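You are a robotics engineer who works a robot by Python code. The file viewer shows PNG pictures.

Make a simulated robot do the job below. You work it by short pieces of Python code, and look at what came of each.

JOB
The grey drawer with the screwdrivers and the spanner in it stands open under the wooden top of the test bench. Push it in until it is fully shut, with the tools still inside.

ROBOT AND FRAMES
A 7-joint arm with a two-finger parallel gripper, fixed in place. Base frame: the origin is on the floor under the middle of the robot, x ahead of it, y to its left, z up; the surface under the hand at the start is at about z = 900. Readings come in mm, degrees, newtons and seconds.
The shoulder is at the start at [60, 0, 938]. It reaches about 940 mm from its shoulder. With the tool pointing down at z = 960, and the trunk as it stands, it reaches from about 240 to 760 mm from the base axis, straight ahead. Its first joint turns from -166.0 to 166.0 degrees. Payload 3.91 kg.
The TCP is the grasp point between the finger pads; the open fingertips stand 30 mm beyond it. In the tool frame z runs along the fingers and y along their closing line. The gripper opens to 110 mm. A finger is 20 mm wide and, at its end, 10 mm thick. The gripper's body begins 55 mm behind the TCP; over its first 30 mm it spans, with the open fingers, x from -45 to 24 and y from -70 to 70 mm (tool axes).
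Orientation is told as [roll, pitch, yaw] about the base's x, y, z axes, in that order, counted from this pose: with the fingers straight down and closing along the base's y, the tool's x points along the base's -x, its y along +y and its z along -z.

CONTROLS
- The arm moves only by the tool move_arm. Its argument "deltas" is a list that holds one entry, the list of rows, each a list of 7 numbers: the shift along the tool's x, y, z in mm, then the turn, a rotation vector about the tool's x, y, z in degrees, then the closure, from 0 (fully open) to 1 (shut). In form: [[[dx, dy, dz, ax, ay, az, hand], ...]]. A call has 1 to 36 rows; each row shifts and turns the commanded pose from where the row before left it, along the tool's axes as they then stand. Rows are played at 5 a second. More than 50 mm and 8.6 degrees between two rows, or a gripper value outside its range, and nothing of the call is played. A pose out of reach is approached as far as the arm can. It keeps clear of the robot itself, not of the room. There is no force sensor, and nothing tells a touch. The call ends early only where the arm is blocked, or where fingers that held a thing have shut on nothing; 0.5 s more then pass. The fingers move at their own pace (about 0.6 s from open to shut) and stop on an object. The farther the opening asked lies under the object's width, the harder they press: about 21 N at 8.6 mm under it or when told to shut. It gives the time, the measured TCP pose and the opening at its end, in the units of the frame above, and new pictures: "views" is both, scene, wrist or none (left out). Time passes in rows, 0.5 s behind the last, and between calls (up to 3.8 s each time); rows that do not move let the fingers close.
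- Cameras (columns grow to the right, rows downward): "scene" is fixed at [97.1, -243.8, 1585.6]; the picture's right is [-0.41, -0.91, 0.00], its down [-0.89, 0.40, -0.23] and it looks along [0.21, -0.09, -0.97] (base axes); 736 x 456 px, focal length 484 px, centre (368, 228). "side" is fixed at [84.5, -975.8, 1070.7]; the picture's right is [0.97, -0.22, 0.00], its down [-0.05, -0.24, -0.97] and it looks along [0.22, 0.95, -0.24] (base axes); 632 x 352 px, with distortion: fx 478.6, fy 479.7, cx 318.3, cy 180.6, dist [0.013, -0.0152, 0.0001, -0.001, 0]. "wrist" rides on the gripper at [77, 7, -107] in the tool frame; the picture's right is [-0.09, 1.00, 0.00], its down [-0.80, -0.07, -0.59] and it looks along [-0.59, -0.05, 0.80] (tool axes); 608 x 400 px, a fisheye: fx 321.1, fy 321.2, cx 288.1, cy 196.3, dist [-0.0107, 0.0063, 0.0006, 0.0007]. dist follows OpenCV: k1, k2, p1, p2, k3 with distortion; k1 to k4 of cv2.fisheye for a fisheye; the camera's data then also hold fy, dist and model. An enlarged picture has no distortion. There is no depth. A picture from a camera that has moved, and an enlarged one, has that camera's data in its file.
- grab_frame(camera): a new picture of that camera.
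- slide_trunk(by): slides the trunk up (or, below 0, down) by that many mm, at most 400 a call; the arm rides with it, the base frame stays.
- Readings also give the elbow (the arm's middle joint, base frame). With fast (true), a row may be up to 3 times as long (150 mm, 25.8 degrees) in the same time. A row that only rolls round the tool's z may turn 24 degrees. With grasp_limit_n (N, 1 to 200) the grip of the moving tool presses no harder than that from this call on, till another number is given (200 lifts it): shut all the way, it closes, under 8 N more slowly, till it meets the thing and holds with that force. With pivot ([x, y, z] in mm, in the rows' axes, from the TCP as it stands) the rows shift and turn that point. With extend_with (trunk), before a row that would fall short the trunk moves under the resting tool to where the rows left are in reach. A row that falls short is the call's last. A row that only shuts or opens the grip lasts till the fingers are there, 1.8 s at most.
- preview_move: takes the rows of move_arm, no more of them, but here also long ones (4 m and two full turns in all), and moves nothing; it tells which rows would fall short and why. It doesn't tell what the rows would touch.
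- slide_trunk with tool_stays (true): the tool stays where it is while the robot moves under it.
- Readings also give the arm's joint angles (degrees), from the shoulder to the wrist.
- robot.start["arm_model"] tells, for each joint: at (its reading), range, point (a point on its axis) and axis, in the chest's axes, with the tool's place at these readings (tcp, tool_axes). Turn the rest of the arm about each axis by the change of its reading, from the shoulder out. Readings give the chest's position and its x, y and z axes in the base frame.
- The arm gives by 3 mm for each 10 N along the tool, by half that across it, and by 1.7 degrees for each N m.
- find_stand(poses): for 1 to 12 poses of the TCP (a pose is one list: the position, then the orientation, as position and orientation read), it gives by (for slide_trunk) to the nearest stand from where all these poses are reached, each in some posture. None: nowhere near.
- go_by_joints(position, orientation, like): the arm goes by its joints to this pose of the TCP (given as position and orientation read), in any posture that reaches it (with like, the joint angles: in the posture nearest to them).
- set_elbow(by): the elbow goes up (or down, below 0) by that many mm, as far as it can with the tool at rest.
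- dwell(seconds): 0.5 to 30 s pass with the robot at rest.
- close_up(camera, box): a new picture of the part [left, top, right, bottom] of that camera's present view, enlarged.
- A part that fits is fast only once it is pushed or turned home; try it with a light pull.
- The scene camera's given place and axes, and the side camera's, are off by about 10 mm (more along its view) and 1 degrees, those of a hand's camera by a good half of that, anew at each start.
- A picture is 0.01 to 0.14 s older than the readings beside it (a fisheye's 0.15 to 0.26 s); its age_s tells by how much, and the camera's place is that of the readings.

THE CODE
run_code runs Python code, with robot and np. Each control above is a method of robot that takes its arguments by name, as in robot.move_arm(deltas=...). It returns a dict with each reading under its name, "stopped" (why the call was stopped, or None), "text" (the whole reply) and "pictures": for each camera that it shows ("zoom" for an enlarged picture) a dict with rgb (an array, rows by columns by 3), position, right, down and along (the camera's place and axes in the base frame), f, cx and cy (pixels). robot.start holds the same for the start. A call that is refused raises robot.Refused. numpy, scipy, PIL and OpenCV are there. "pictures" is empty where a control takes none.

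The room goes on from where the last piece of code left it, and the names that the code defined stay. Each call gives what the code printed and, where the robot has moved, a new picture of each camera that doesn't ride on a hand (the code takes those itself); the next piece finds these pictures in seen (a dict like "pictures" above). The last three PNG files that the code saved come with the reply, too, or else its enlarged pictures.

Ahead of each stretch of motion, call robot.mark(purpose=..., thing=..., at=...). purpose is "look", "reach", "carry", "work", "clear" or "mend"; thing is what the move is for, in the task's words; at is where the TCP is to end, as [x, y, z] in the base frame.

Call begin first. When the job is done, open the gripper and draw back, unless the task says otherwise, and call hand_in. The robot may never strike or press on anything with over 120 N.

Request:
begin()

```text
The code runs in /workdir/runs/start0.
time_s: 0.0
position: [432.9, -222.2, 955.0]
orientation: [0.1, 0.0, -0.1]
grip_width: 110.2
joint angles: [49.2, 12.1, 21.1, 108.7, -5.0, 60.1, -26.1]
elbow: [145.7, -78.8, 1300.3]
trunk travel left (down, up): [-383.0, 227.0]
chest position: [0.4, -0.5, 937.7]
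chest axes: [[1.0, 0.0, 0.0], [0.0, 1.0, 0.0], [0.0, 0.0, 1.0]]
at 0 s; pictures: scene, side
```

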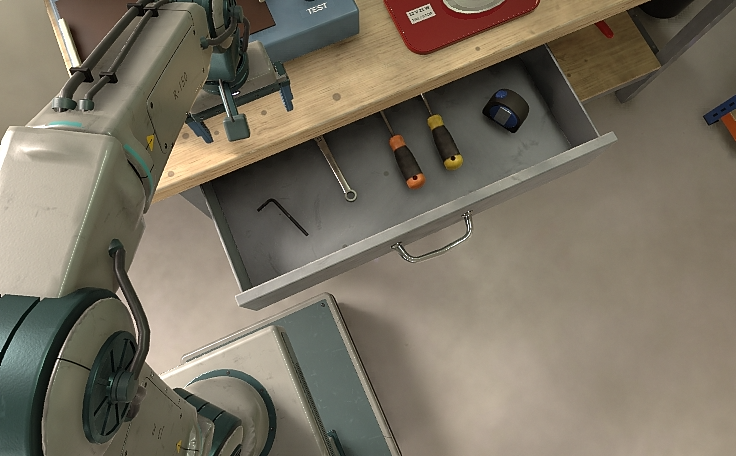

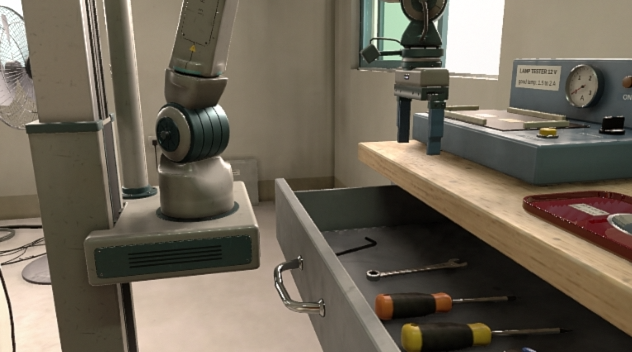

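```python
from PIL import Image
print(robot.start.keys())
print(robot.start['arm_model'])
for k,p in robot.start['pictures'].items():
    print(k,{a:b for a,b in p.items() if a!='rgb'})
w=robot.grab_frame(camera='wrist')
print(w['text'])
p=w['pictures']['wrist']
print({a:b for a,b in p.items() if a!='rgb'})
Image.fromarray(p['rgb']).resize((1216,800),Image.LANCZOS).save('w.png')
Image.fromarray(robot.start['pictures']['scene']['rgb']).resize((1472,912),Image.LANCZOS).save('sc.png')
Image.fromarray(robot.start['pictures']['side']['rgb']).resize((1264,704),Image.LANCZOS).save('si.png')
```

```text
dict_keys(['stopped', 'text', 'time_s', 'position', 'orientation', 'grip_width', 'joint angles', 'elbow', 'trunk travel left (down, up)', 'chest position', 'chest axes', 'pictures', 'arm_model'])
{'at': [49.23, 12.13, 21.08, 108.71, -5.02, 60.05, -26.08], 'range': [[-164.0, 164.0], [-84.0, 118.0], [-147.0, 147.0], [2.0, 147.0], [-164.0, 164.0], [-115.0, 115.0], [-172.0, 172.0]], 'point': [[60.0, 0.0, -159.9], [60.0, 0.0, 0.1], [75.6, -18.1, 111.5], [144.9, -77.7, 364.2], [247.5, -131.6, 340.9], [432.7, -222.3, 222.1], [432.7, -222.3, 152.1]], 'axis': [[0.0, 0.0, -1.0], [0.7574, 0.653, 0.0], [0.1372, -0.1591, 0.9777], [0.4771, 0.8756, 0.0756], [0.7782, -0.3809, -0.4993], [0.4395, 0.8982, -0.0002], [-0.0002, -0.0001, -1.0]], 'slides': [False, False, False, False, False, False, False], 'tcp': [432.7, -222.3, 17.1], 'tool_axes': [[-1.0, -0.0002, 0.0002], [-0.0002, 1.0, -0.0001], [-0.0002, -0.0001, -1.0]]}
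scene {'position': array([  97.1, -243.8, 1585.6]), 'right': array([-0.4083, -0.9129,  0.    ]), 'down': array([-0.8893,  0.3977, -0.2257]), 'along': array([ 0.206 , -0.0922, -0.9742]), 'f': 484.0, 'cx': 368.0, 'cy': 228.0, 'age_s': 0.103}
wrist {'position': array([ 356.2, -216.1, 1061.7]), 'right': array([ 0.0877,  0.9961, -0.001 ]), 'down': array([ 0.8008, -0.0699,  0.5948]), 'along': array([ 0.5924, -0.0529, -0.8038]), 'f': 321.1, 'cx': 288.1, 'cy': 196.3, 'fy': 321.2, 'dist': array([-0.0107,  0.0063,  0.0006,  0.0007]), 'model': 'fisheye', 'age_s': 0.175}
side {'position': array([  84.5, -975.8, 1070.7]), 'right': array([ 0.9748, -0.2229,  0.    ]), 'down': array([-0.0542, -0.2369, -0.97  ]), 'along': array([ 0.2162,  0.9456, -0.243 ]), 'f': 478.6, 'cx': 318.3, 'cy': 180.6, 'fy': 479.7, 'dist': array([ 0.013 , -0.0152,  0.0001, -0.001 ,  0.    ]), 'model': 'radial', 'age_s': 0.119}
taken
{'position': array([ 356.2, -216.1, 1061.7]), 'right': array([ 0.0877,  0.9961, -0.001 ]), 'down': array([ 0.8008, -0.0699,  0.5948]), 'along': array([ 0.5924, -0.0529, -0.8038]), 'f': 321.1, 'cx': 288.1, 'cy': 196.3, 'fy': 321.2, 'dist': array([-0.0107,  0.0063,  0.0006,  0.0007]), 'model': 'fisheye', 'age_s': 0.175}
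at 0 s; pictures: w.png, sc.png, si.png
```

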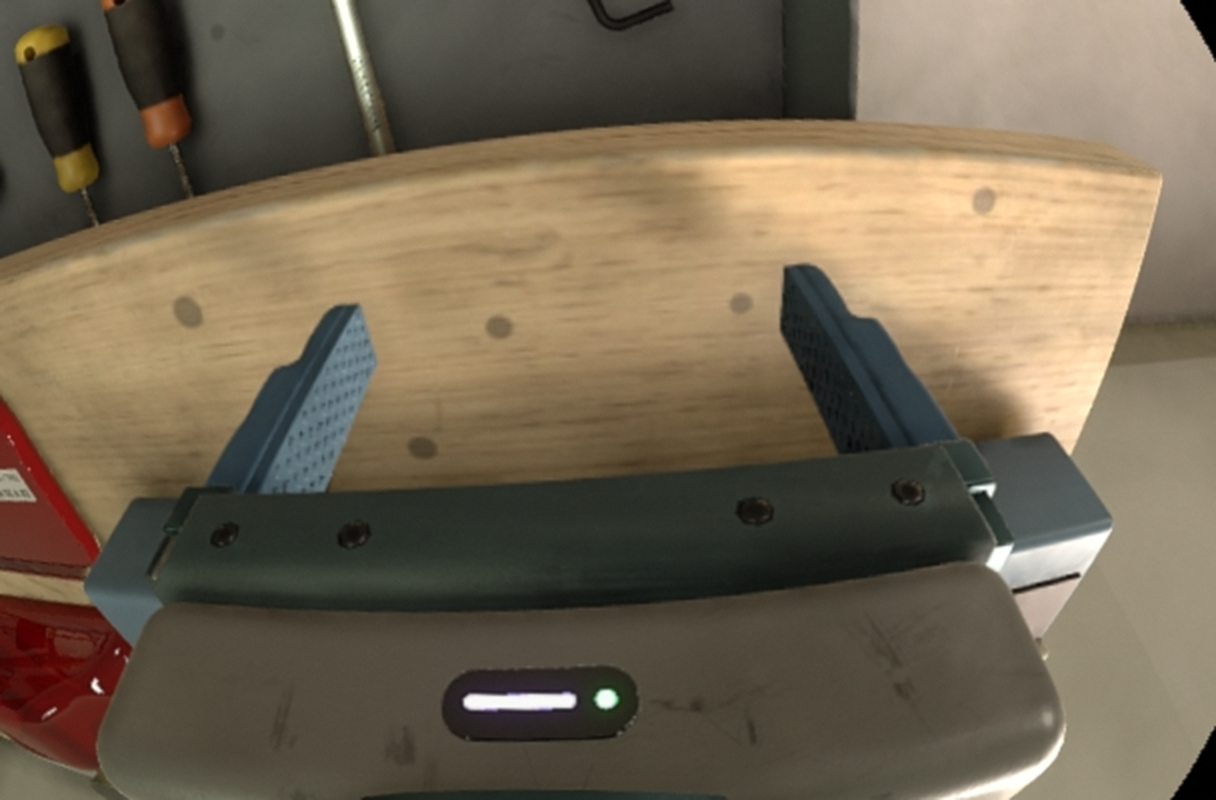

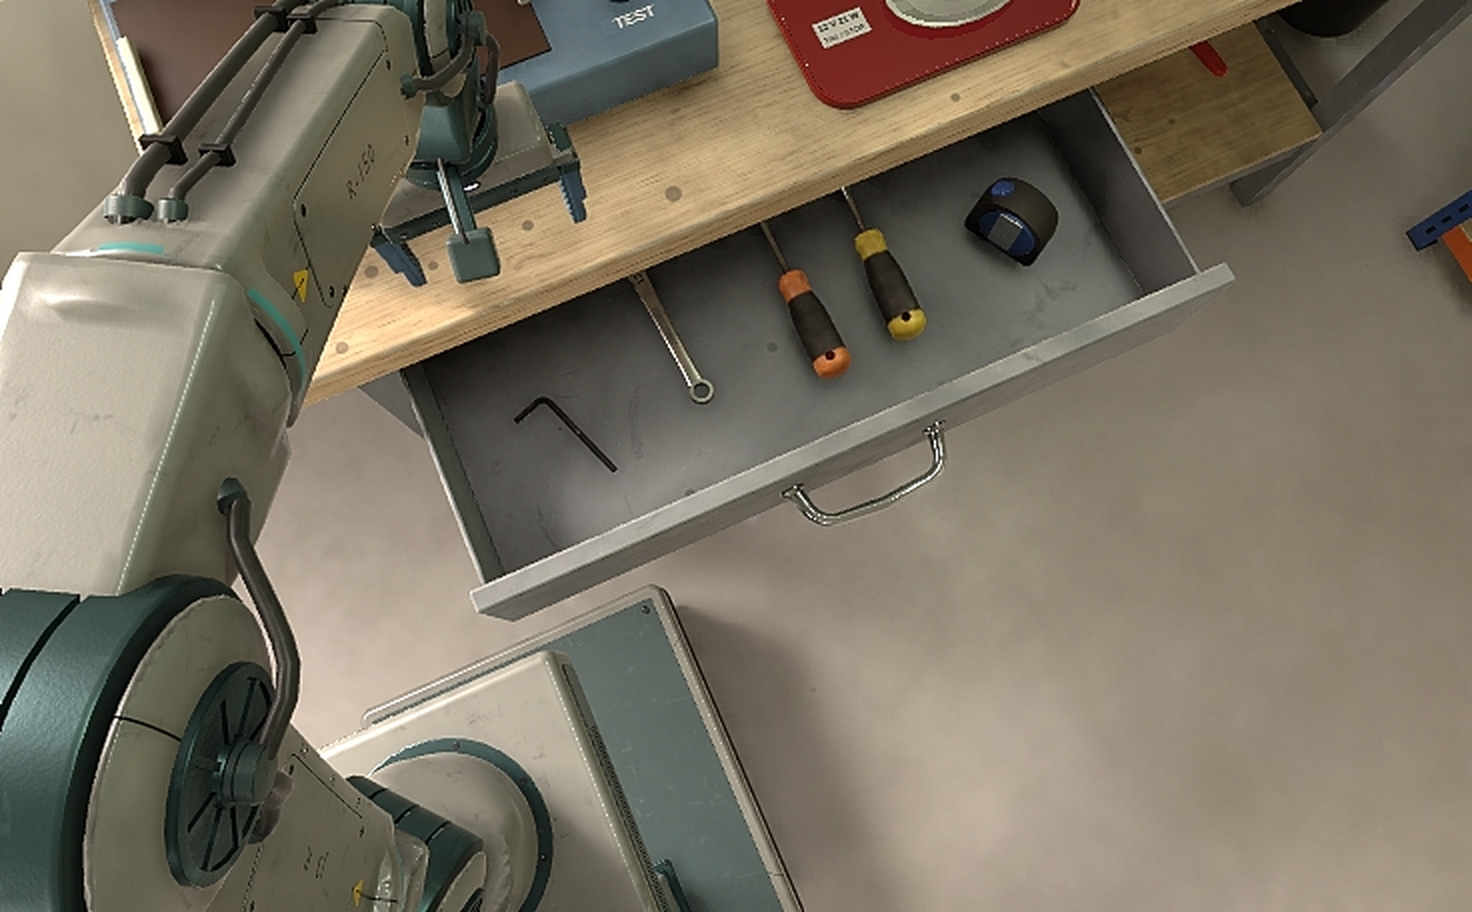

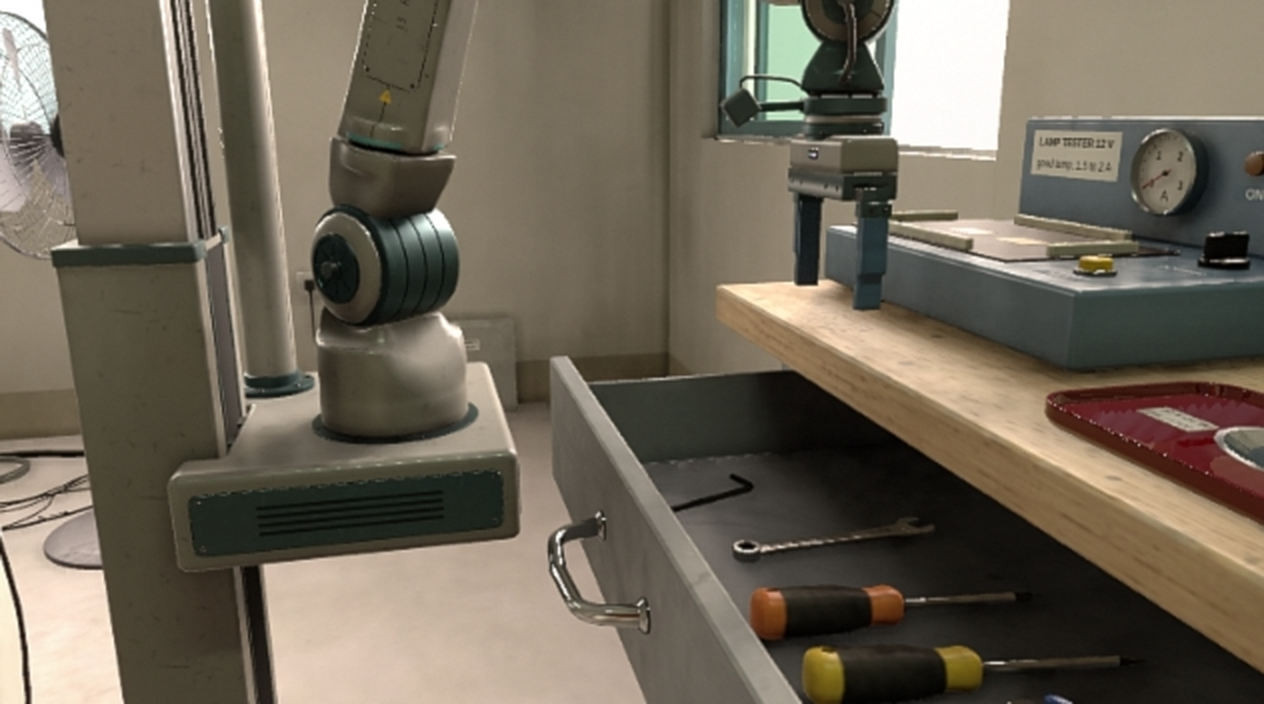

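```python
Z={}
def zoom(cam,box,name):
    r=robot.close_up(camera=cam,box=box)
    p=r['pictures']['zoom']; Z[name]=p
    Image.fromarray(p['rgb']).save(name+'.png')
    print(name,p['rgb'].shape,{a:b for a,b in p.items() if a!='rgb'})
zoom('scene',[370,180,500,280],'a')
zoom('side',[250,160,420,330],'b')
zoom('scene',[140,160,320,320],'c')
```

```text
a (456, 736, 3) {'position': array([  97.1, -243.8, 1585.6]), 'right': array([-0.4083, -0.9129,  0.    ]), 'down': array([-0.8893,  0.3977, -0.2257]), 'along': array([ 0.206 , -0.0922, -0.9742]), 'f': 2207.2, 'cx': 62.5, 'cy': 218.9, 'age_s': 0.103}
b (351, 632, 3) {'position': array([  84.5, -975.8, 1070.7]), 'right': array([ 0.9748, -0.2229,  0.    ]), 'down': array([-0.0542, -0.2369, -0.97  ]), 'along': array([ 0.2162,  0.9456, -0.243 ]), 'f': 991.6, 'cx': 281.3, 'cy': 42.5, 'age_s': 0.119}
c (456, 736, 3) {'position': array([  97.1, -243.8, 1585.6]), 'right': array([-0.4083, -0.9129,  0.    ]), 'down': array([-0.8893,  0.3977, -0.2257]), 'along': array([ 0.206 , -0.0922, -0.9742]), 'f': 1379.5, 'cx': 761.3, 'cy': 193.8, 'age_s': 0.103}
at 0 s; pictures: a.png, b.png, c.png
```

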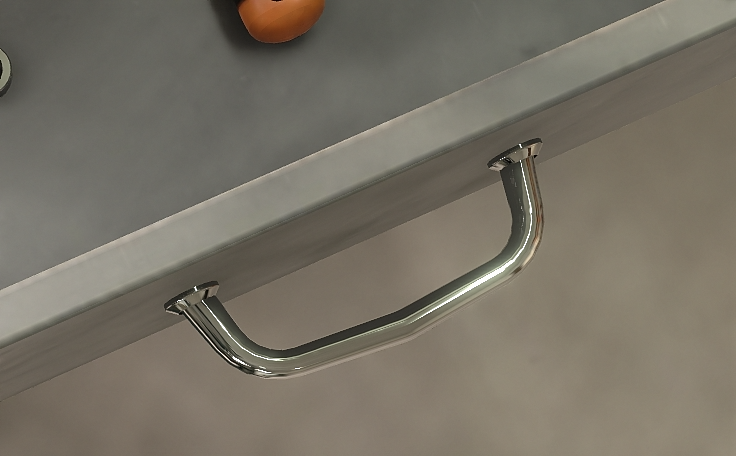

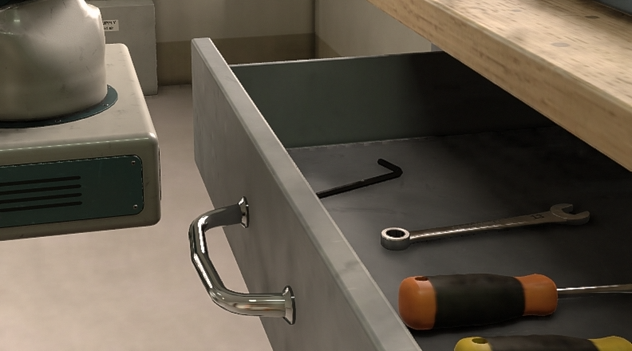

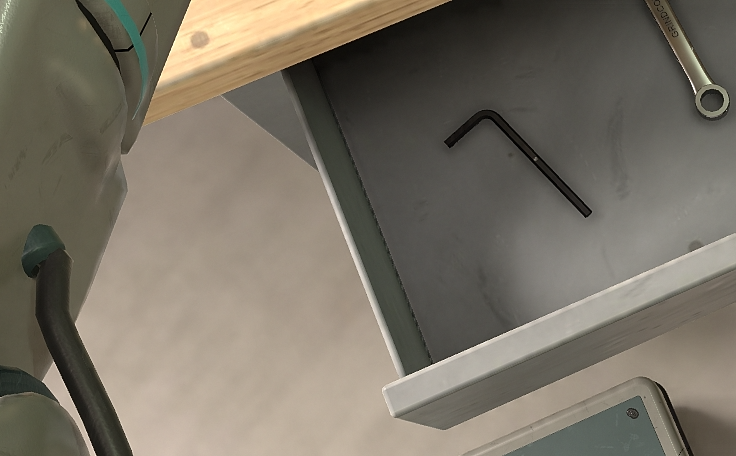

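```python
import cv2
def ray(p,u,v):
    f=p['f'];fy=p.get('fy',f)
    K=np.array([[f,0,p['cx']],[0,fy,p['cy']],[0,0,1.]])
    pt=np.array([[[u,v]]],float)
    if p.get('model')=='fisheye':
        x,y=cv2.fisheye.undistortPoints(pt,K,np.array(p['dist'],float))[0,0]
    elif p.get('model')=='radial':
        x,y=cv2.undistortPoints(pt,K,np.array(p['dist'],float))[0,0]
    else:
        x,y=(u-p['cx'])/f,(v-p['cy'])/fy
    d=p['right']*x+p['down']*y+p['along']
    return np.array(p['position'],float),d/np.linalg.norm(d)
def tri(*rs):
    A=np.zeros((3,3));b=np.zeros(3)
    for o,d in rs:
        M=np.eye(3)-np.outer(d,d);A+=M;b+=M@o
    X=np.linalg.solve(A,b)
    return X.round(1),[round(float(np.linalg.norm(np.cross(X-o,d))),1) for o,d in rs]
def onp(r,ax,val):
    o,d=r;return (o+d*(val-o[ax])/d[ax]).round(1)
S=robot.start['pictures']
print('handle foot L',tri(ray(Z['a'],191,296),ray(Z['b'],245,212)))
print('handle foot R',tri(ray(Z['a'],515,152),ray(Z['b'],290,305)))
print('handle mid',tri(ray(Z['a'],409,323),ray(Z['b'],199,255)))
print('front top left outer',tri(ray(Z['c'],392,417),ray(Z['b'],193,39)))
print('front top left inner',tri(ray(Z['c'],383,387),ray(Z['b'],209,38)))
print('front bottom left outer',tri(ray(Z['c'],444,430),ray(Z['b'],195,162)))
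print('ring',tri(ray(Z['c'],712,100),ray(Z['b'],395,234)))
print('allen',tri(ray(Z['c'],487,113),ray(Z['b'],400,173)))
print('allen end',tri(ray(Z['c'],447,145),ray(Z['b'],380,161)))
zoom('scene',[520,0,680,170],'d')
zoom('side',[340,110,480,230],'e')
zoom('side',[440,180,632,352],'f')
```

```text
handle foot L (array([ 210.7, -349. ,  791.1]), [8.6, 8.6])
handle foot R (array([ 211.1, -481.5,  791.3]), [8.5, 8.5])
handle mid (array([ 168.7, -416.8,  795.4]), [8.5, 8.5])
front top left outer (array([212.7, -85.9, 851.1]), [8.9, 8.9])
front top left inner (array([228.4, -87.1, 851.8]), [9.7, 9.7])
front bottom left outer (array([212.4, -86.2, 729.7]), [9.4, 9.4])
ring (array([ 333. , -317.4,  748.4]), [9.3, 9.3])
allen (array([ 384.8, -184. ,  742.3]), [9.7, 9.7])
allen end (array([ 375.6, -153.5,  743. ]), [9.3, 9.3])
d (456, 736, 3) {'position': array([  97.1, -243.8, 1585.6]), 'right': array([-0.4083, -0.9129,  0.    ]), 'down': array([-0.8893,  0.3977, -0.2257]), 'along': array([ 0.206 , -0.0922, -0.9742]), 'f': 1298.4, 'cx': -251.1, 'cy': 611.6, 'age_s': 0.103}
e (351, 632, 3) {'position': array([  84.5, -975.8, 1070.7]), 'right': array([ 0.9748, -0.2229,  0.    ]), 'down': array([-0.0542, -0.2369, -0.97  ]), 'along': array([ 0.2162,  0.9456, -0.243 ]), 'f': 1404.4, 'cx': 46.8, 'cy': 206.5, 'age_s': 0.119}
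f (351, 632, 3) {'position': array([  84.5, -975.8, 1070.7]), 'right': array([ 0.9748, -0.2229,  0.    ]), 'down': array([-0.0542, -0.2369, -0.97  ]), 'along': array([ 0.2162,  0.9456, -0.243 ]), 'f': 980.2, 'cx': -35.9, 'cy': 1.3, 'age_s': 0.119}
at 0 s; pictures: d.png, e.png, f.png
```

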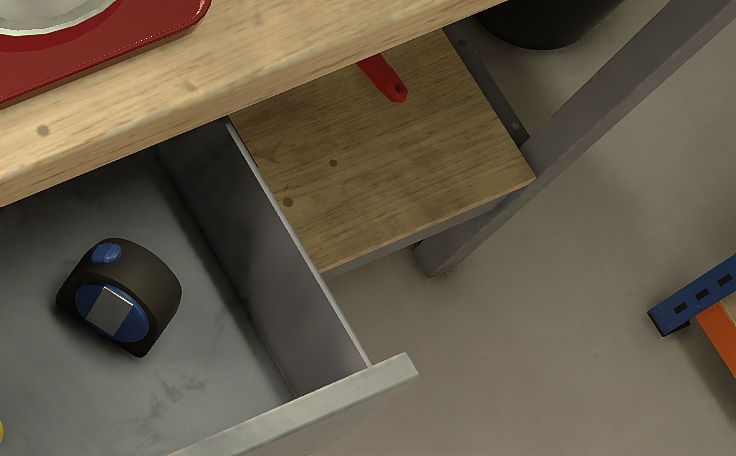

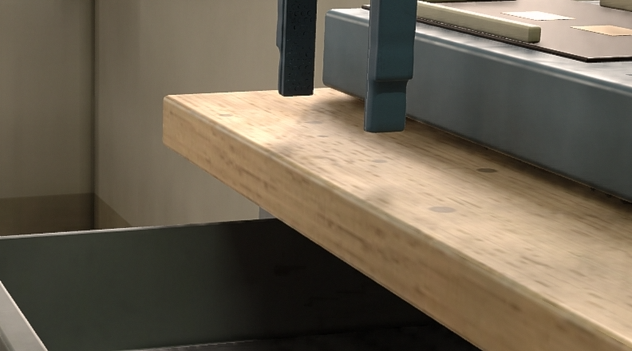

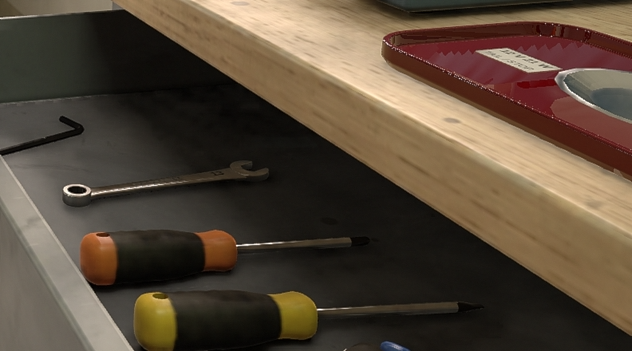

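```python
def proj(p,X):
    d=np.array(X,float)-p['position']
    c=np.array([d@p['right'],d@p['down'],d@p['along']])
    f=p['f'];fy=p.get('fy',f)
    K=np.array([[f,0,p['cx']],[0,fy,p['cy']],[0,0,1.]])
    if p.get('model')=='fisheye':
        return cv2.fisheye.projectPoints(c.reshape(1,1,3),np.zeros(3),np.zeros(3),K,np.array(p['dist'],float))[0].ravel()
    D=np.array(p['dist'],float) if p.get('model')=='radial' else np.zeros(5)
    return cv2.projectPoints(c.reshape(1,1,3),np.zeros(3),np.zeros(3),K,D)[0].ravel()
zoom('scene',[175,70,305,155],'g')
zoom('side',[365,100,475,162],'h')
zoom('scene',[150,20,500,220],'i')
for n in 'gh':
    im=cv2.resize(Z[n]['rgb'],None,fx=2,fy=2,interpolation=cv2.INTER_CUBIC)
    for dx in(-10,10):
        for dy in(-65,-55,55,65):
            u=proj(Z[n],[432.9+dx,-222.2+dy,925]);print(n,dx,dy,u.round(1))
            cv2.circle(im,tuple(int(a) for a in u*2),3,(255,0,0),-1)
    Image.fromarray(im).save(n+'.png')
Image.fromarray(Z['i']['rgb']).resize((1472,912),Image.LANCZOS).save('i.png')
```

```text
g (456, 736, 3) {'position': array([  97.1, -243.8, 1585.6]), 'right': array([-0.4083, -0.9129,  0.    ]), 'down': array([-0.8893,  0.3977, -0.2257]), 'along': array([ 0.206 , -0.0922, -0.9742]), 'f': 2596.7, 'cx': 1054.7, 'cy': 847.6, 'age_s': 0.103}
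h (351, 632, 3) {'position': array([  84.5, -975.8, 1070.7]), 'right': array([ 0.9748, -0.2229,  0.    ]), 'down': array([-0.0542, -0.2369, -0.97  ]), 'along': array([ 0.2162,  0.9456, -0.243 ]), 'f': 2717.2, 'cx': -261.3, 'cy': 456.2, 'age_s': 0.119}
i (456, 736, 3) {'position': array([  97.1, -243.8, 1585.6]), 'right': array([-0.4083, -0.9129,  0.    ]), 'down': array([-0.8893,  0.3977, -0.2257]), 'along': array([ 0.206 , -0.0922, -0.9742]), 'f': 1017.9, 'cx': 458.4, 'cy': 455.1, 'age_s': 0.103}
g -10 -65 [715.3 273.9]
g -10 -55 [681.7 287.6]
g -10 55 [305.7 441. ]
g -10 65 [271.  455.2]
g 10 -65 [687.8 212.9]
g 10 -55 [654.3 226.5]
g 10 55 [280.1 378.1]
g 10 65 [245.5 392.1]
h -10 -65 [369.6 312.6]
h -10 -55 [353.9 306. ]
h -10 55 [204.3 242.8]
h -10 65 [192.5 237.8]
h 10 -65 [435.3 309.6]
h 10 -55 [419.  303.1]
h 10 55 [262.4 240.5]
h 10 65 [250.  235.6]
at 0 s; pictures: g.png, h.png, i.png
```

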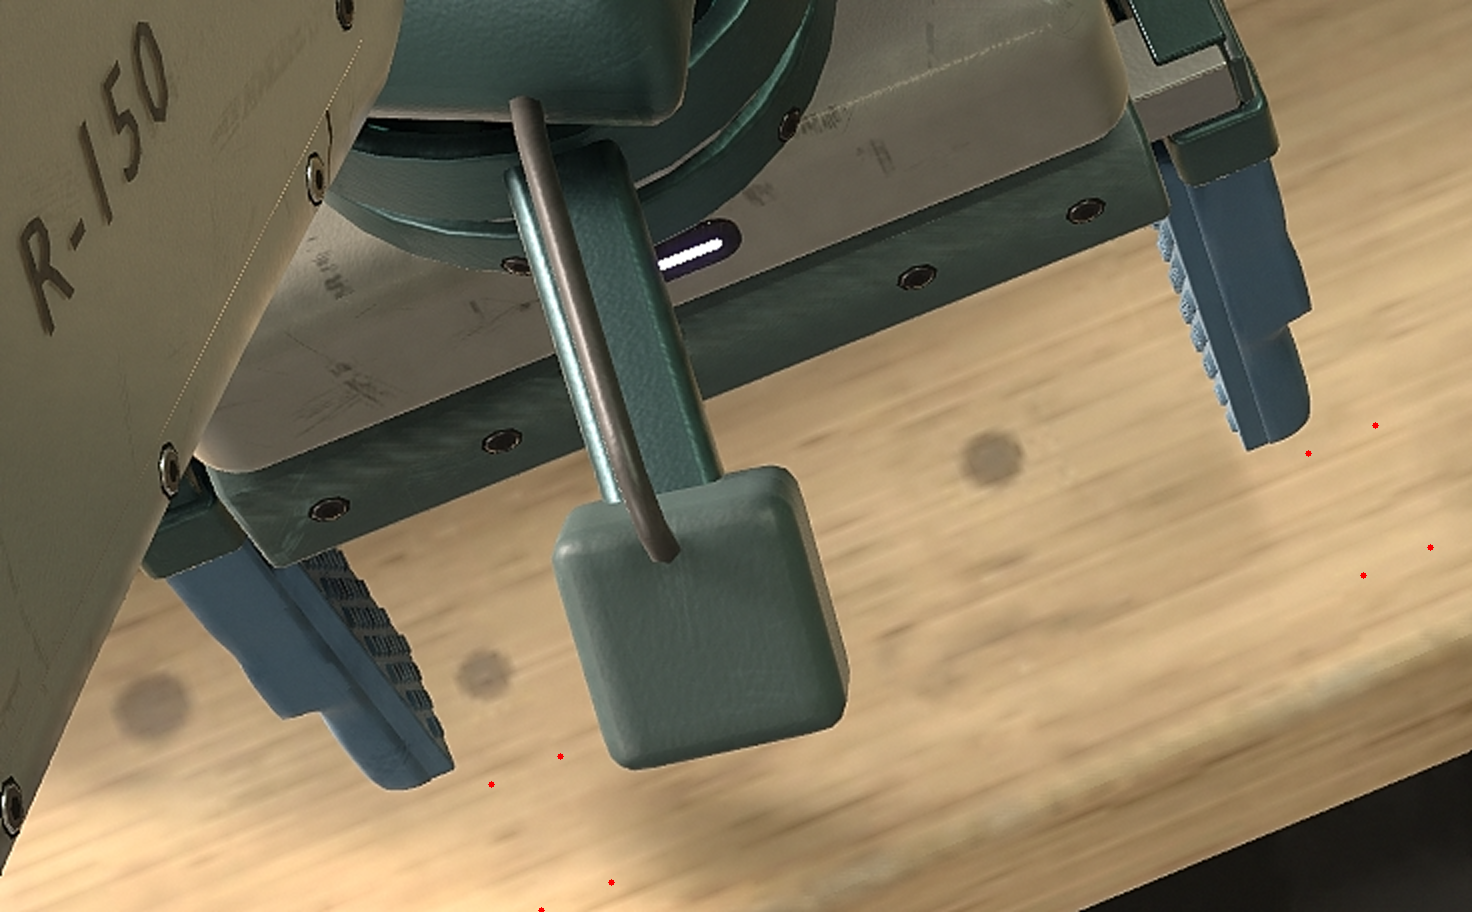

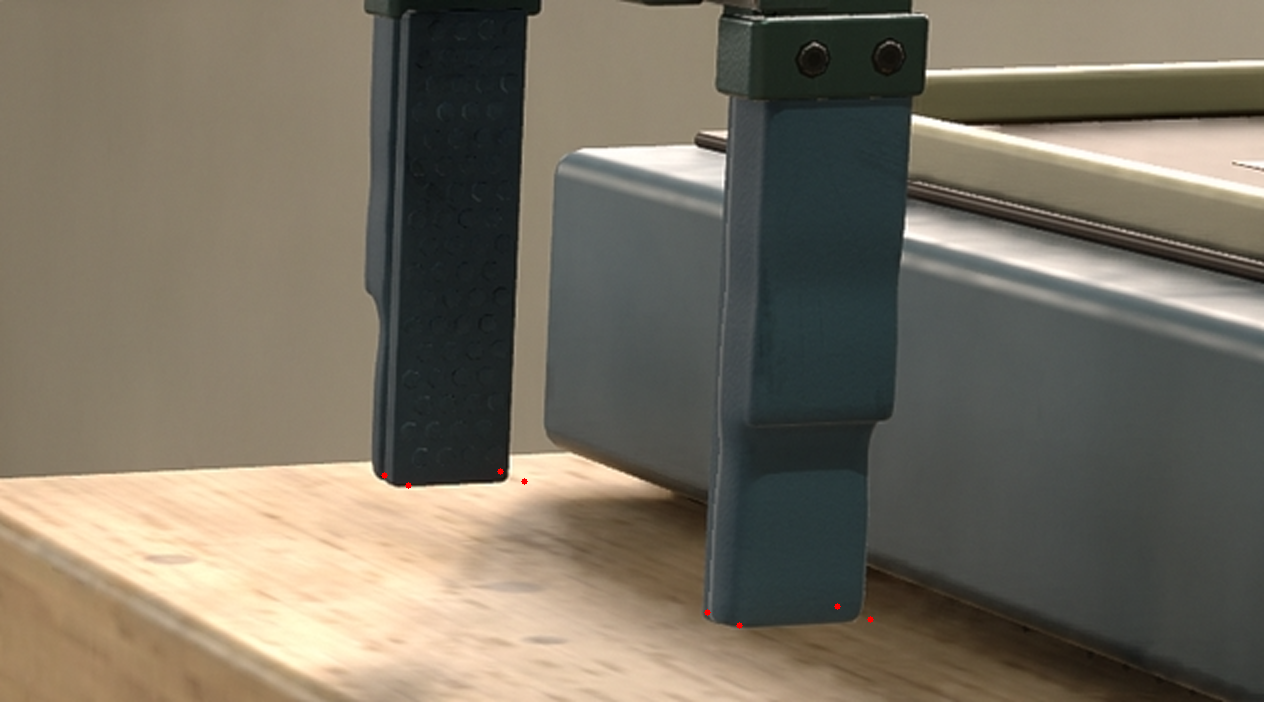

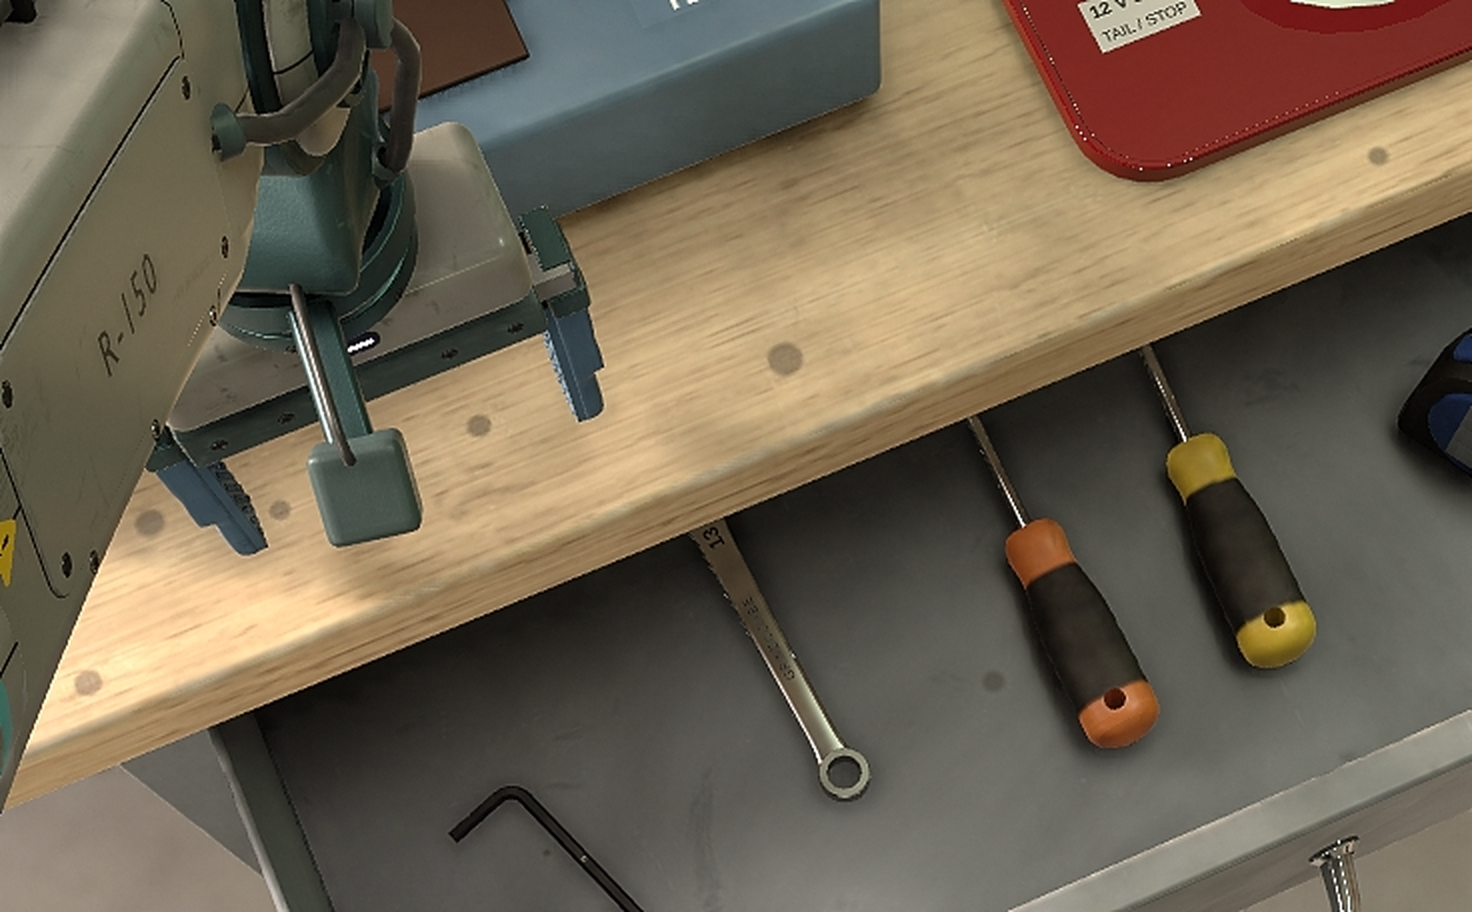

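```python
from scipy.optimize import least_squares
from scipy.spatial.transform import Rotation as Rot
Z['w']=w['pictures']['wrist']; Z['sc']=S['scene']; Z['si']=S['side']
camof=dict(a=0,c=0,d=0,g=0,i=0,sc=0,b=1,e=1,f=1,h=1,si=1,w=2)
def corr(p,x):
    R=Rot.from_rotvec(np.radians(x[3:6])).as_matrix()
    q=dict(p);q['position']=p['position']+x[:3]
    for k in('right','down','along'):q[k]=R@p[k]
    return q
obs={
'footL':[('a',191,296),('b',245,212)],
'footR':[('a',515,152),('b',290,305)],
'hmid':[('a',409,323),('b',199,255)],
'ftlo':[('c',392,417),('b',193,39)],
'ftli':[('c',383,387),('b',209,38)],
'fblo':[('c',444,430),('b',195,162)],
'ring':[('c',712,100),('b',395,234)],
'allen':[('c',487,113),('b',400,173),('w',305,12)],
'allenend':[('c',447,145),('b',380,161),('w',335.5,3)],
'k1':[('g',496,229),('e',442,209),('w',249,163.5)],
'k2':[('g',242,337),('h',273,320),('w',370,151.5)],
'k3':[('i',44,341),('h',85,279),('w',491.5,100)],
'k4':[('i',392,179),('e',442,209),('w',94,156)],
'k5':[('i',689,78),('f',452,120)],
'oh':[('i',557.5,349),('f',101,235)],
'yh':[('i',637,308),('f',160,296),('w',14.5,27)],
'oneck':[('i',513,263),('f',237,247),('w',86,73)],
'yneck':[('i',594,220),('f',318,311),('w',42,95)],
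}
obs['k1']=[('g',496,229),('w',249,163.5)]
known=[([423.4,-277.2-1,925],[('g',624,225),('h',353,310),('w',179,152)]),
       ([423.4,-167.2+1,925],[('g',227,384),('h',198,243),('w',392,133)])]
names=list(obs)
X0=np.array([tri(*[ray(Z[n],u,v) for n,u,v in obs[k]])[0] for k in names])
def res(x,pr=False):
    r=[]
    for c in range(3):
        s=1 if c<2 else .55
        r+=list(x[6*c:6*c+3]/(8*s))+list(x[6*c+3:6*c+6]/(0.8*s))
    P=x[18:].reshape(-1,3)
    for k,X,o in [(k,P[i],obs[k]) for i,k in enumerate(names)]+[('tip',X,o) for X,o in known]:
        for n,u,v in o:
            c=camof[n];e=(proj(corr(Z[n],x[6*c:6*c+6]),X)-[u,v])/Z[n]['f']/(0.0012 if c<2 else 0.003)
            r+=list(e)
            if pr:print(k,n,e.round(1))
    for k in('k1','k2','k3','k4','k5'): r.append((P[names.index(k),2]-900)/3)
    r.append((P[0,2]-P[1,2])/0.5)
    r+=list((P[3,:2]-P[5,:2])/0.7)
    return np.array(r)
sol=least_squares(res,np.r_[np.zeros(18),X0.ravel()],loss='soft_l1')
res(sol.x,True)
CX=sol.x[:18].reshape(3,6);print(CX.round(2))
for k,X in zip(names,sol.x[18:].reshape(-1,3)):print(k,X.round(1))
```

```text
footL a [-0.1 -0.1]
footL b [-0.1  0.1]
footR a [0.  0.1]
footR b [ 0. -0.]
hmid a [0. 0.]
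hmid b [ 0. -0.]
ftlo c [ 0.3 -0.4]
ftlo b [-0.6 -0. ]
ftli c [0.1 0.3]
ftli b [ 0.4 -0.1]
fblo c [-0.4  0.1]
fblo b [0.2 0.1]
ring c [0.1 0.3]
ring b [ 0.3 -0.1]
allen c [0.2 0.3]
allen b [ 0.2 -0.1]
allen w [0.1 0.1]
allenend c [-0.2 -0.4]
allenend b [0.2 0.2]
allenend w [ 0.  -0.8]
k1 g [0.1 0.1]
k1 w [0.  0.1]
k2 g [ 0.1 -0. ]
k2 h [-0.2  0.1]
k2 w [0.  0.2]
k3 i [0.3 0.2]
k3 h [-0.   0.1]
k3 w [0.2 0.3]
k4 i [-0.   0.2]
k4 e [ 0.2 -0.1]
k4 w [-0.  0.]
k5 i [0.  0.2]
k5 f [ 0.1 -0.1]
oh i [0.1 1. ]
oh f [ 0.6 -0.2]
yh i [0.1 0.3]
yh f [ 0.5 -0.1]
yh w [ 0.1 -0.7]
oneck i [-0.  -1.1]
oneck f [-1.   0.3]
oneck w [0.  0.4]
yneck i [-0.5 -1.3]
yneck f [-1.1  0.5]
yneck w [-0.6  0.6]
tip g [-0.2 -0.1]
tip h [-0.2 -0.5]
tip w [ 0.3 -0.6]
tip g [-0.1 -0.3]
tip h [-0.   0.1]
tip w [-0.4  0.2]
[[-8.98e+00 -5.06e+00 -2.23e+01 -4.20e-01  2.00e-01  5.00e-02]
 [ 4.19e+00  9.26e+00 -1.20e+00  5.00e-02  1.40e-01 -1.40e-01]
 [-4.47e+00  3.44e+00  9.24e+00 -2.00e-02  1.80e-01 -4.40e-01]]
footL [ 203.8 -357.   796.9]
footR [ 204.1 -485.7  796.8]
hmid [ 163.1 -422.3  801.2]
ftlo [ 205.5 -103.   856. ]
ftli [ 221.  -103.9  856.2]
fblo [ 205.3 -103.2  738.1]
ring [ 322.  -327.5  754.9]
allen [ 372.  -198.8  748.9]
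allenend [ 363.6 -169.   749.4]
k1 [ 449.5 -246.6  900. ]
k2 [ 447.7 -171.4  899.9]
k3 [414.  -90.1 900.3]
k4 [ 430.  -355.4  899.6]
k5 [ 417.1 -587.   899. ]
oh [ 298.9 -438.2  777.4]
yh [ 305.2 -513.5  777.3]
oneck [ 390.5 -441.7  759.2]
yneck [ 398.9 -521.5  759.1]
at 0 s; pictures: none, as the robot has not moved
```

```python
def C(n): return corr(Z[n],CX[camof[n]])
print('front top right outer',onp(ray(C('d'),418,375),2,856),'inner',onp(ray(C('d'),406,352),2,856))
print('bench top edge',onp(ray(C('i'),20,372),2,900),onp(ray(C('i'),700,95),2,900), onp(ray(C('e'),165,97),2,900))
print('bench corner',tri(ray(C('e'),165,97),ray(C('w'),580,87)))
print('bench corner low',tri(ray(C('e'),164,144),ray(C('w'),552,71)))
for z in (860,865):
    print('bench low edge',onp(ray(C('c'),146,125),2,z),onp(ray(C('d'),228,116),2,z),onp(ray(C('d'),505,1),2,z))
for z in (845,):
    print('side R',onp(ray(C('d'),228,120),2,z),onp(ray(C('d'),370,366),2,z))
    print('side L',onp(ray(C('c'),283,72),2,z),onp(ray(C('c'),402,376),2,z))
zoom('scene',[165,175,235,225],'j');camof['j']=0
zoom('side',[375,170,435,205],'k');camof['k']=1
zoom('wrist',[360,0,500,90],'l');camof['l']=2
```

```text
front top right outer [ 206.2 -737.6  856. ] inner [ 221.6 -738.6  856. ]
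bench top edge [399.9 -67.8 900. ] [ 401.1 -587.6  900. ] [397.2  -9.1 900. ]
bench corner (array([399.1,  -3.6, 899. ]), [0.1, 0.1])
bench corner low (array([398.5,  -3.9, 864.4]), [0.3, 0.3])
bench low edge [400.2 -39.  860. ] [ 399.8 -715.3  860. ] [ 401.1 -914.3  860. ]
bench low edge [398.  -40.5 865. ] [ 397.6 -712.   865. ] [ 398.9 -909.6  865. ]
side R [ 404.  -723.9  845. ] [ 224.6 -721.9  845. ]
side L [ 405.3 -111.9  845. ] [ 224.7 -112.6  845. ]
j (456, 736, 3) {'position': array([  97.1, -243.8, 1585.6]), 'right': array([-0.4083, -0.9129,  0.    ]), 'down': array([-0.8893,  0.3977, -0.2257]), 'along': array([ 0.206 , -0.0922, -0.9742]), 'f': 4414.4, 'cx': 1900.2, 'cy': 483.4, 'age_s': 0.103}
k (351, 632, 3) {'position': array([  84.5, -975.8, 1070.7]), 'right': array([ 0.9748, -0.2229,  0.    ]), 'down': array([-0.0542, -0.2369, -0.97  ]), 'along': array([ 0.2162,  0.9456, -0.243 ]), 'f': 4812.9, 'cx': -556.1, 'cy': 105.9, 'age_s': 0.119}
l (608, 608, 3) {'position': array([ 356.2, -216.1, 1061.7]), 'right': array([ 0.0877,  0.9961, -0.001 ]), 'down': array([ 0.8008, -0.0699,  0.5948]), 'along': array([ 0.5924, -0.0529, -0.8038]), 'f': 877.4, 'cx': -208.4, 'cy': 835.4, 'age_s': 0.175}
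at 0 s; pictures: j.png, k.png, l.png
```

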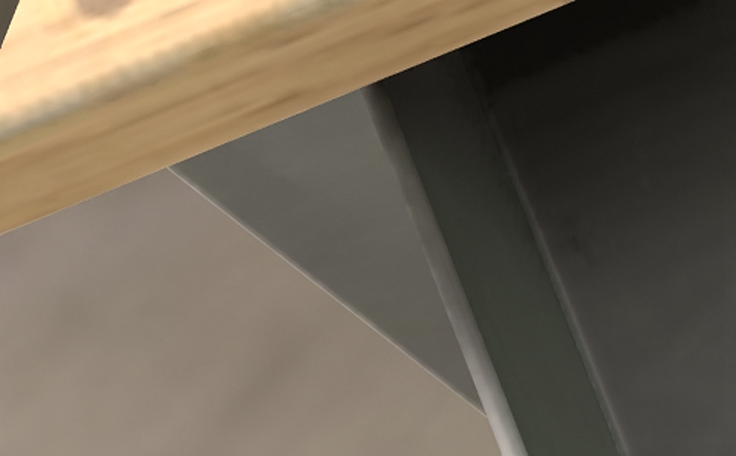

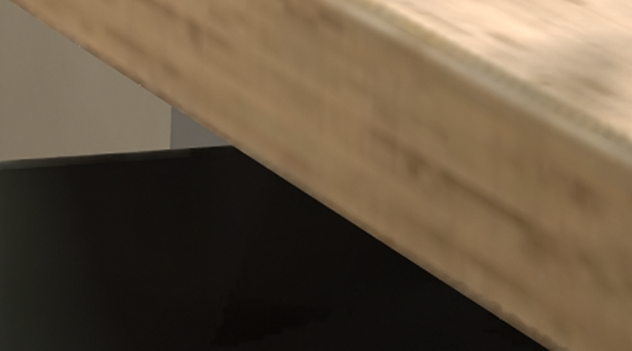

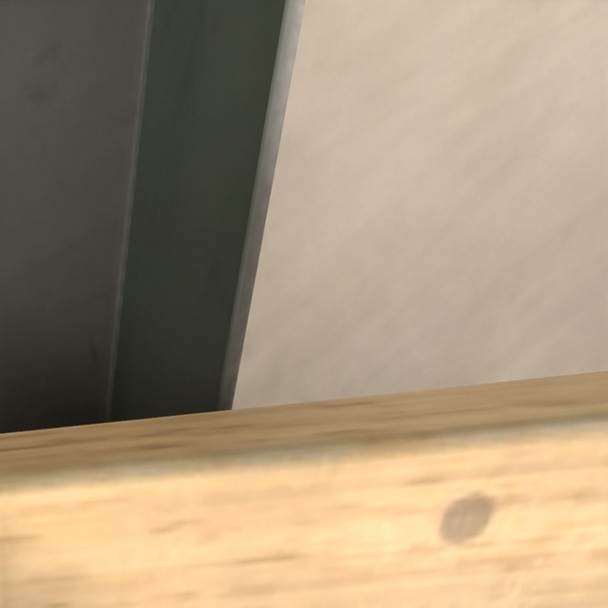

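```python
print('leg',tri(ray(C('j'),167,167),ray(C('k'),171,140)))
for z in(850,800,750,700):print(onp(ray(C('j'),167,167),2,z))
for y in(-20,-40,-60,-100):print(onp(ray(C('k'),171,140),1,y))
zoom('scene',[525,30,580,70],'m');camof['m']=0
zoom('side',[380,180,632,352],'n');camof['n']=1
im=(255*(Z['n']['rgb']/255.)**0.45).astype(np.uint8);Image.fromarray(im).resize((1264,702),Image.LANCZOS).save('n.png')
zoom('side',[340,0,480,160],'o');camof['o']=1
Image.fromarray(Z['o']['rgb']).resize((1264,702),Image.LANCZOS).save('o.png')
```

```text
leg (array([432.7, -73. , 820.3]), [14.2, 14.2])
[404.6 -77.4 850. ]
[426.8 -65.4 800. ]
[449.  -53.4 750. ]
[471.2 -41.4 700. ]
[468.3 -20.  809.4]
[460.2 -40.  814.9]
[452.2 -60.  820.4]
[ 436.2 -100.   831.4]
m (456, 736, 3) {'position': array([  97.1, -243.8, 1585.6]), 'right': array([-0.4083, -0.9129,  0.    ]), 'down': array([-0.8893,  0.3977, -0.2257]), 'along': array([ 0.206 , -0.0922, -0.9742]), 'f': 5518.0, 'cx': -1735.3, 'cy': 2257.2, 'age_s': 0.103}
n (351, 632, 3) {'position': array([  84.5, -975.8, 1070.7]), 'right': array([ 0.9748, -0.2229,  0.    ]), 'down': array([-0.0542, -0.2369, -0.97  ]), 'along': array([ 0.2162,  0.9456, -0.243 ]), 'f': 980.2, 'cx': -35.9, 'cy': 1.3, 'age_s': 0.119}
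o (351, 632, 3) {'position': array([  84.5, -975.8, 1070.7]), 'right': array([ 0.9748, -0.2229,  0.    ]), 'down': array([-0.0542, -0.2369, -0.97  ]), 'along': array([ 0.2162,  0.9456, -0.243 ]), 'f': 1054.6, 'cx': 113.9, 'cy': 396.3, 'age_s': 0.119}
at 0 s; pictures: m.png, n.png, o.png
```

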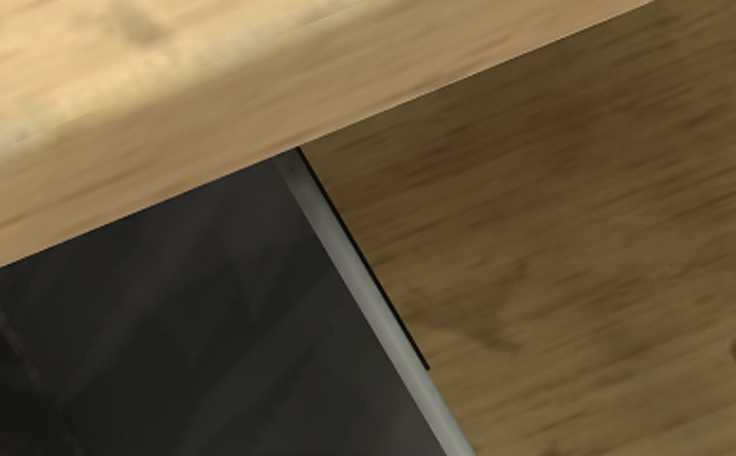

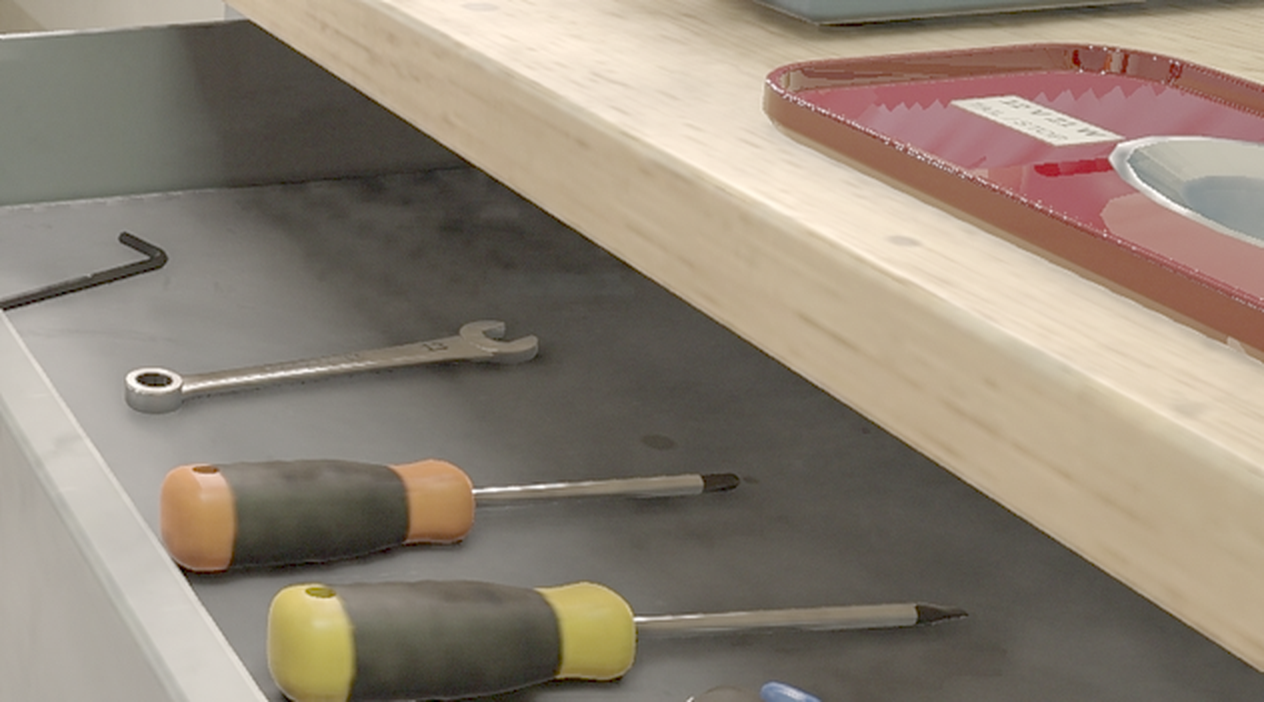

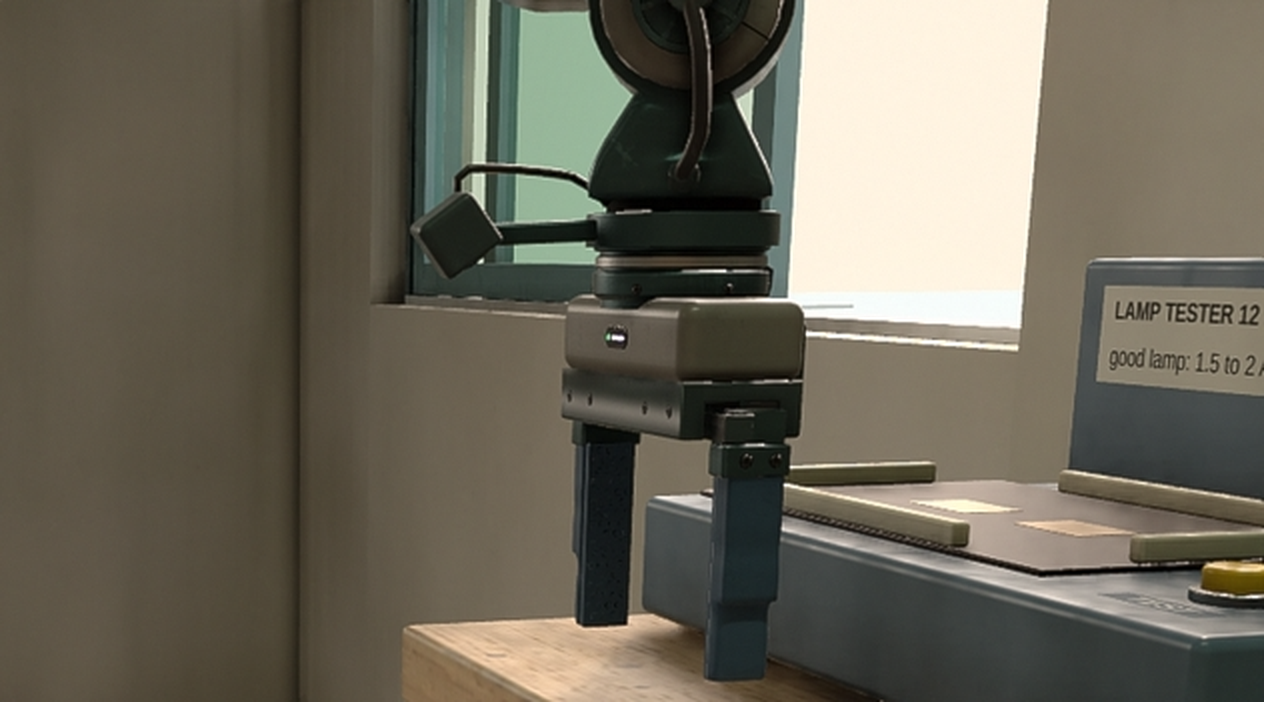

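```python
print('right leg foot',onp(ray(C('d'),428,279),2,0),onp(ray(C('d'),413,252),2,0),onp(ray(C('d'),450,268),2,0))
R0=np.diag([-1.,1,-1])
def Rof(o): return Rot.from_euler('xyz',o,degrees=True).as_matrix()@R0
print(Rof([0,-65,0]).round(2))
def rows_from(poses,p0,Rc):
    rows=[];p=np.array(p0,float)
    for q,R,h in poses:
        d=Rc.T@(np.array(q)-p); a=np.degrees(Rot.from_matrix(Rc.T@R).as_rotvec())
        rows.append([*map(float,d),*map(float,a),float(h)]);p=np.array(q,float);Rc=R
    return rows
for o in([0,-65,0],[0,-75,0],[0,-65,-15]):
    print(o,robot.find_stand(poses=[[130,-422,900]+o,[150,-422,830]+o,[300,-422,830]+o,[430,-422,830]+o])['text'])
from scipy.spatial.transform import Slerp
def bez(P,t):
    P=[np.array(p,float) for p in P]
    while len(P)>1:P=[a*(1-t)+b*t for a,b in zip(P,P[1:])]
    return P[0]
p0=robot.start['position'];Rs=Rof(robot.start['orientation'])
N=16;poses=[]
sl=Slerp([0,1],Rot.from_matrix([Rs,Rof([0,-68,0])]))
for i in range(1,N+1):
    t=i/N;s=t*t*(3-2*t)
    poses.append((bez([p0,[370,-290,1000],[175,-422,985],[148,-422,905]],s),sl(s).as_matrix(),min(1,t*2)))
rows=rows_from(poses,p0,Rs)
print(np.round(rows,1))
print(robot.preview_move(deltas=[rows])['text'])
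```

```text
right leg foot [  461.3 -1411.1     0. ] [  503.2 -1412.9     0. ] [  463.2 -1446.      0. ]
[[-0.42  0.    0.91]
 [ 0.    1.    0.  ]
 [-0.91  0.   -0.42]]
[0, -65, 0] by: 0.0
[0, -75, 0] by: 0.0
[0, -65, -15] by: 0.0
[[  2.2  -2.3  -1.5   0.   -0.8  -0.    0.1]
 [  6.6  -6.8  -4.1   0.   -2.2  -0.    0.2]
 [ 11.4 -11.2  -6.1   0.   -3.4  -0.    0.4]
 [ 16.7 -15.5  -7.7   0.   -4.3  -0.    0.5]
 [ 22.  -19.4  -9.1   0.   -5.1  -0.    0.6]
 [ 26.6 -22.4 -10.6   0.   -5.7  -0.    0.8]
 [ 29.9 -24.  -12.1   0.   -6.1  -0.    0.9]
 [ 31.3 -24.  -13.1   0.   -6.3  -0.    1. ]
 [ 30.7 -22.2 -13.3   0.   -6.3  -0.    1. ]
 [ 28.4 -18.9 -12.2   0.   -6.1  -0.    1. ]
 [ 25.  -14.6  -9.9   0.   -5.7  -0.    1. ]
 [ 21.1  -9.9  -6.9   0.   -5.1  -0.    1. ]
 [ 17.   -5.7  -3.7   0.   -4.3  -0.    1. ]
 [ 12.7  -2.5  -1.3   0.   -3.4  -0.    1. ]
 [  8.   -0.7  -0.    0.   -2.2  -0.    1. ]
 [  2.8  -0.    0.1   0.   -0.8  -0.    1. ]]
every row is in reach
at 0 s; pictures: scene, side
```

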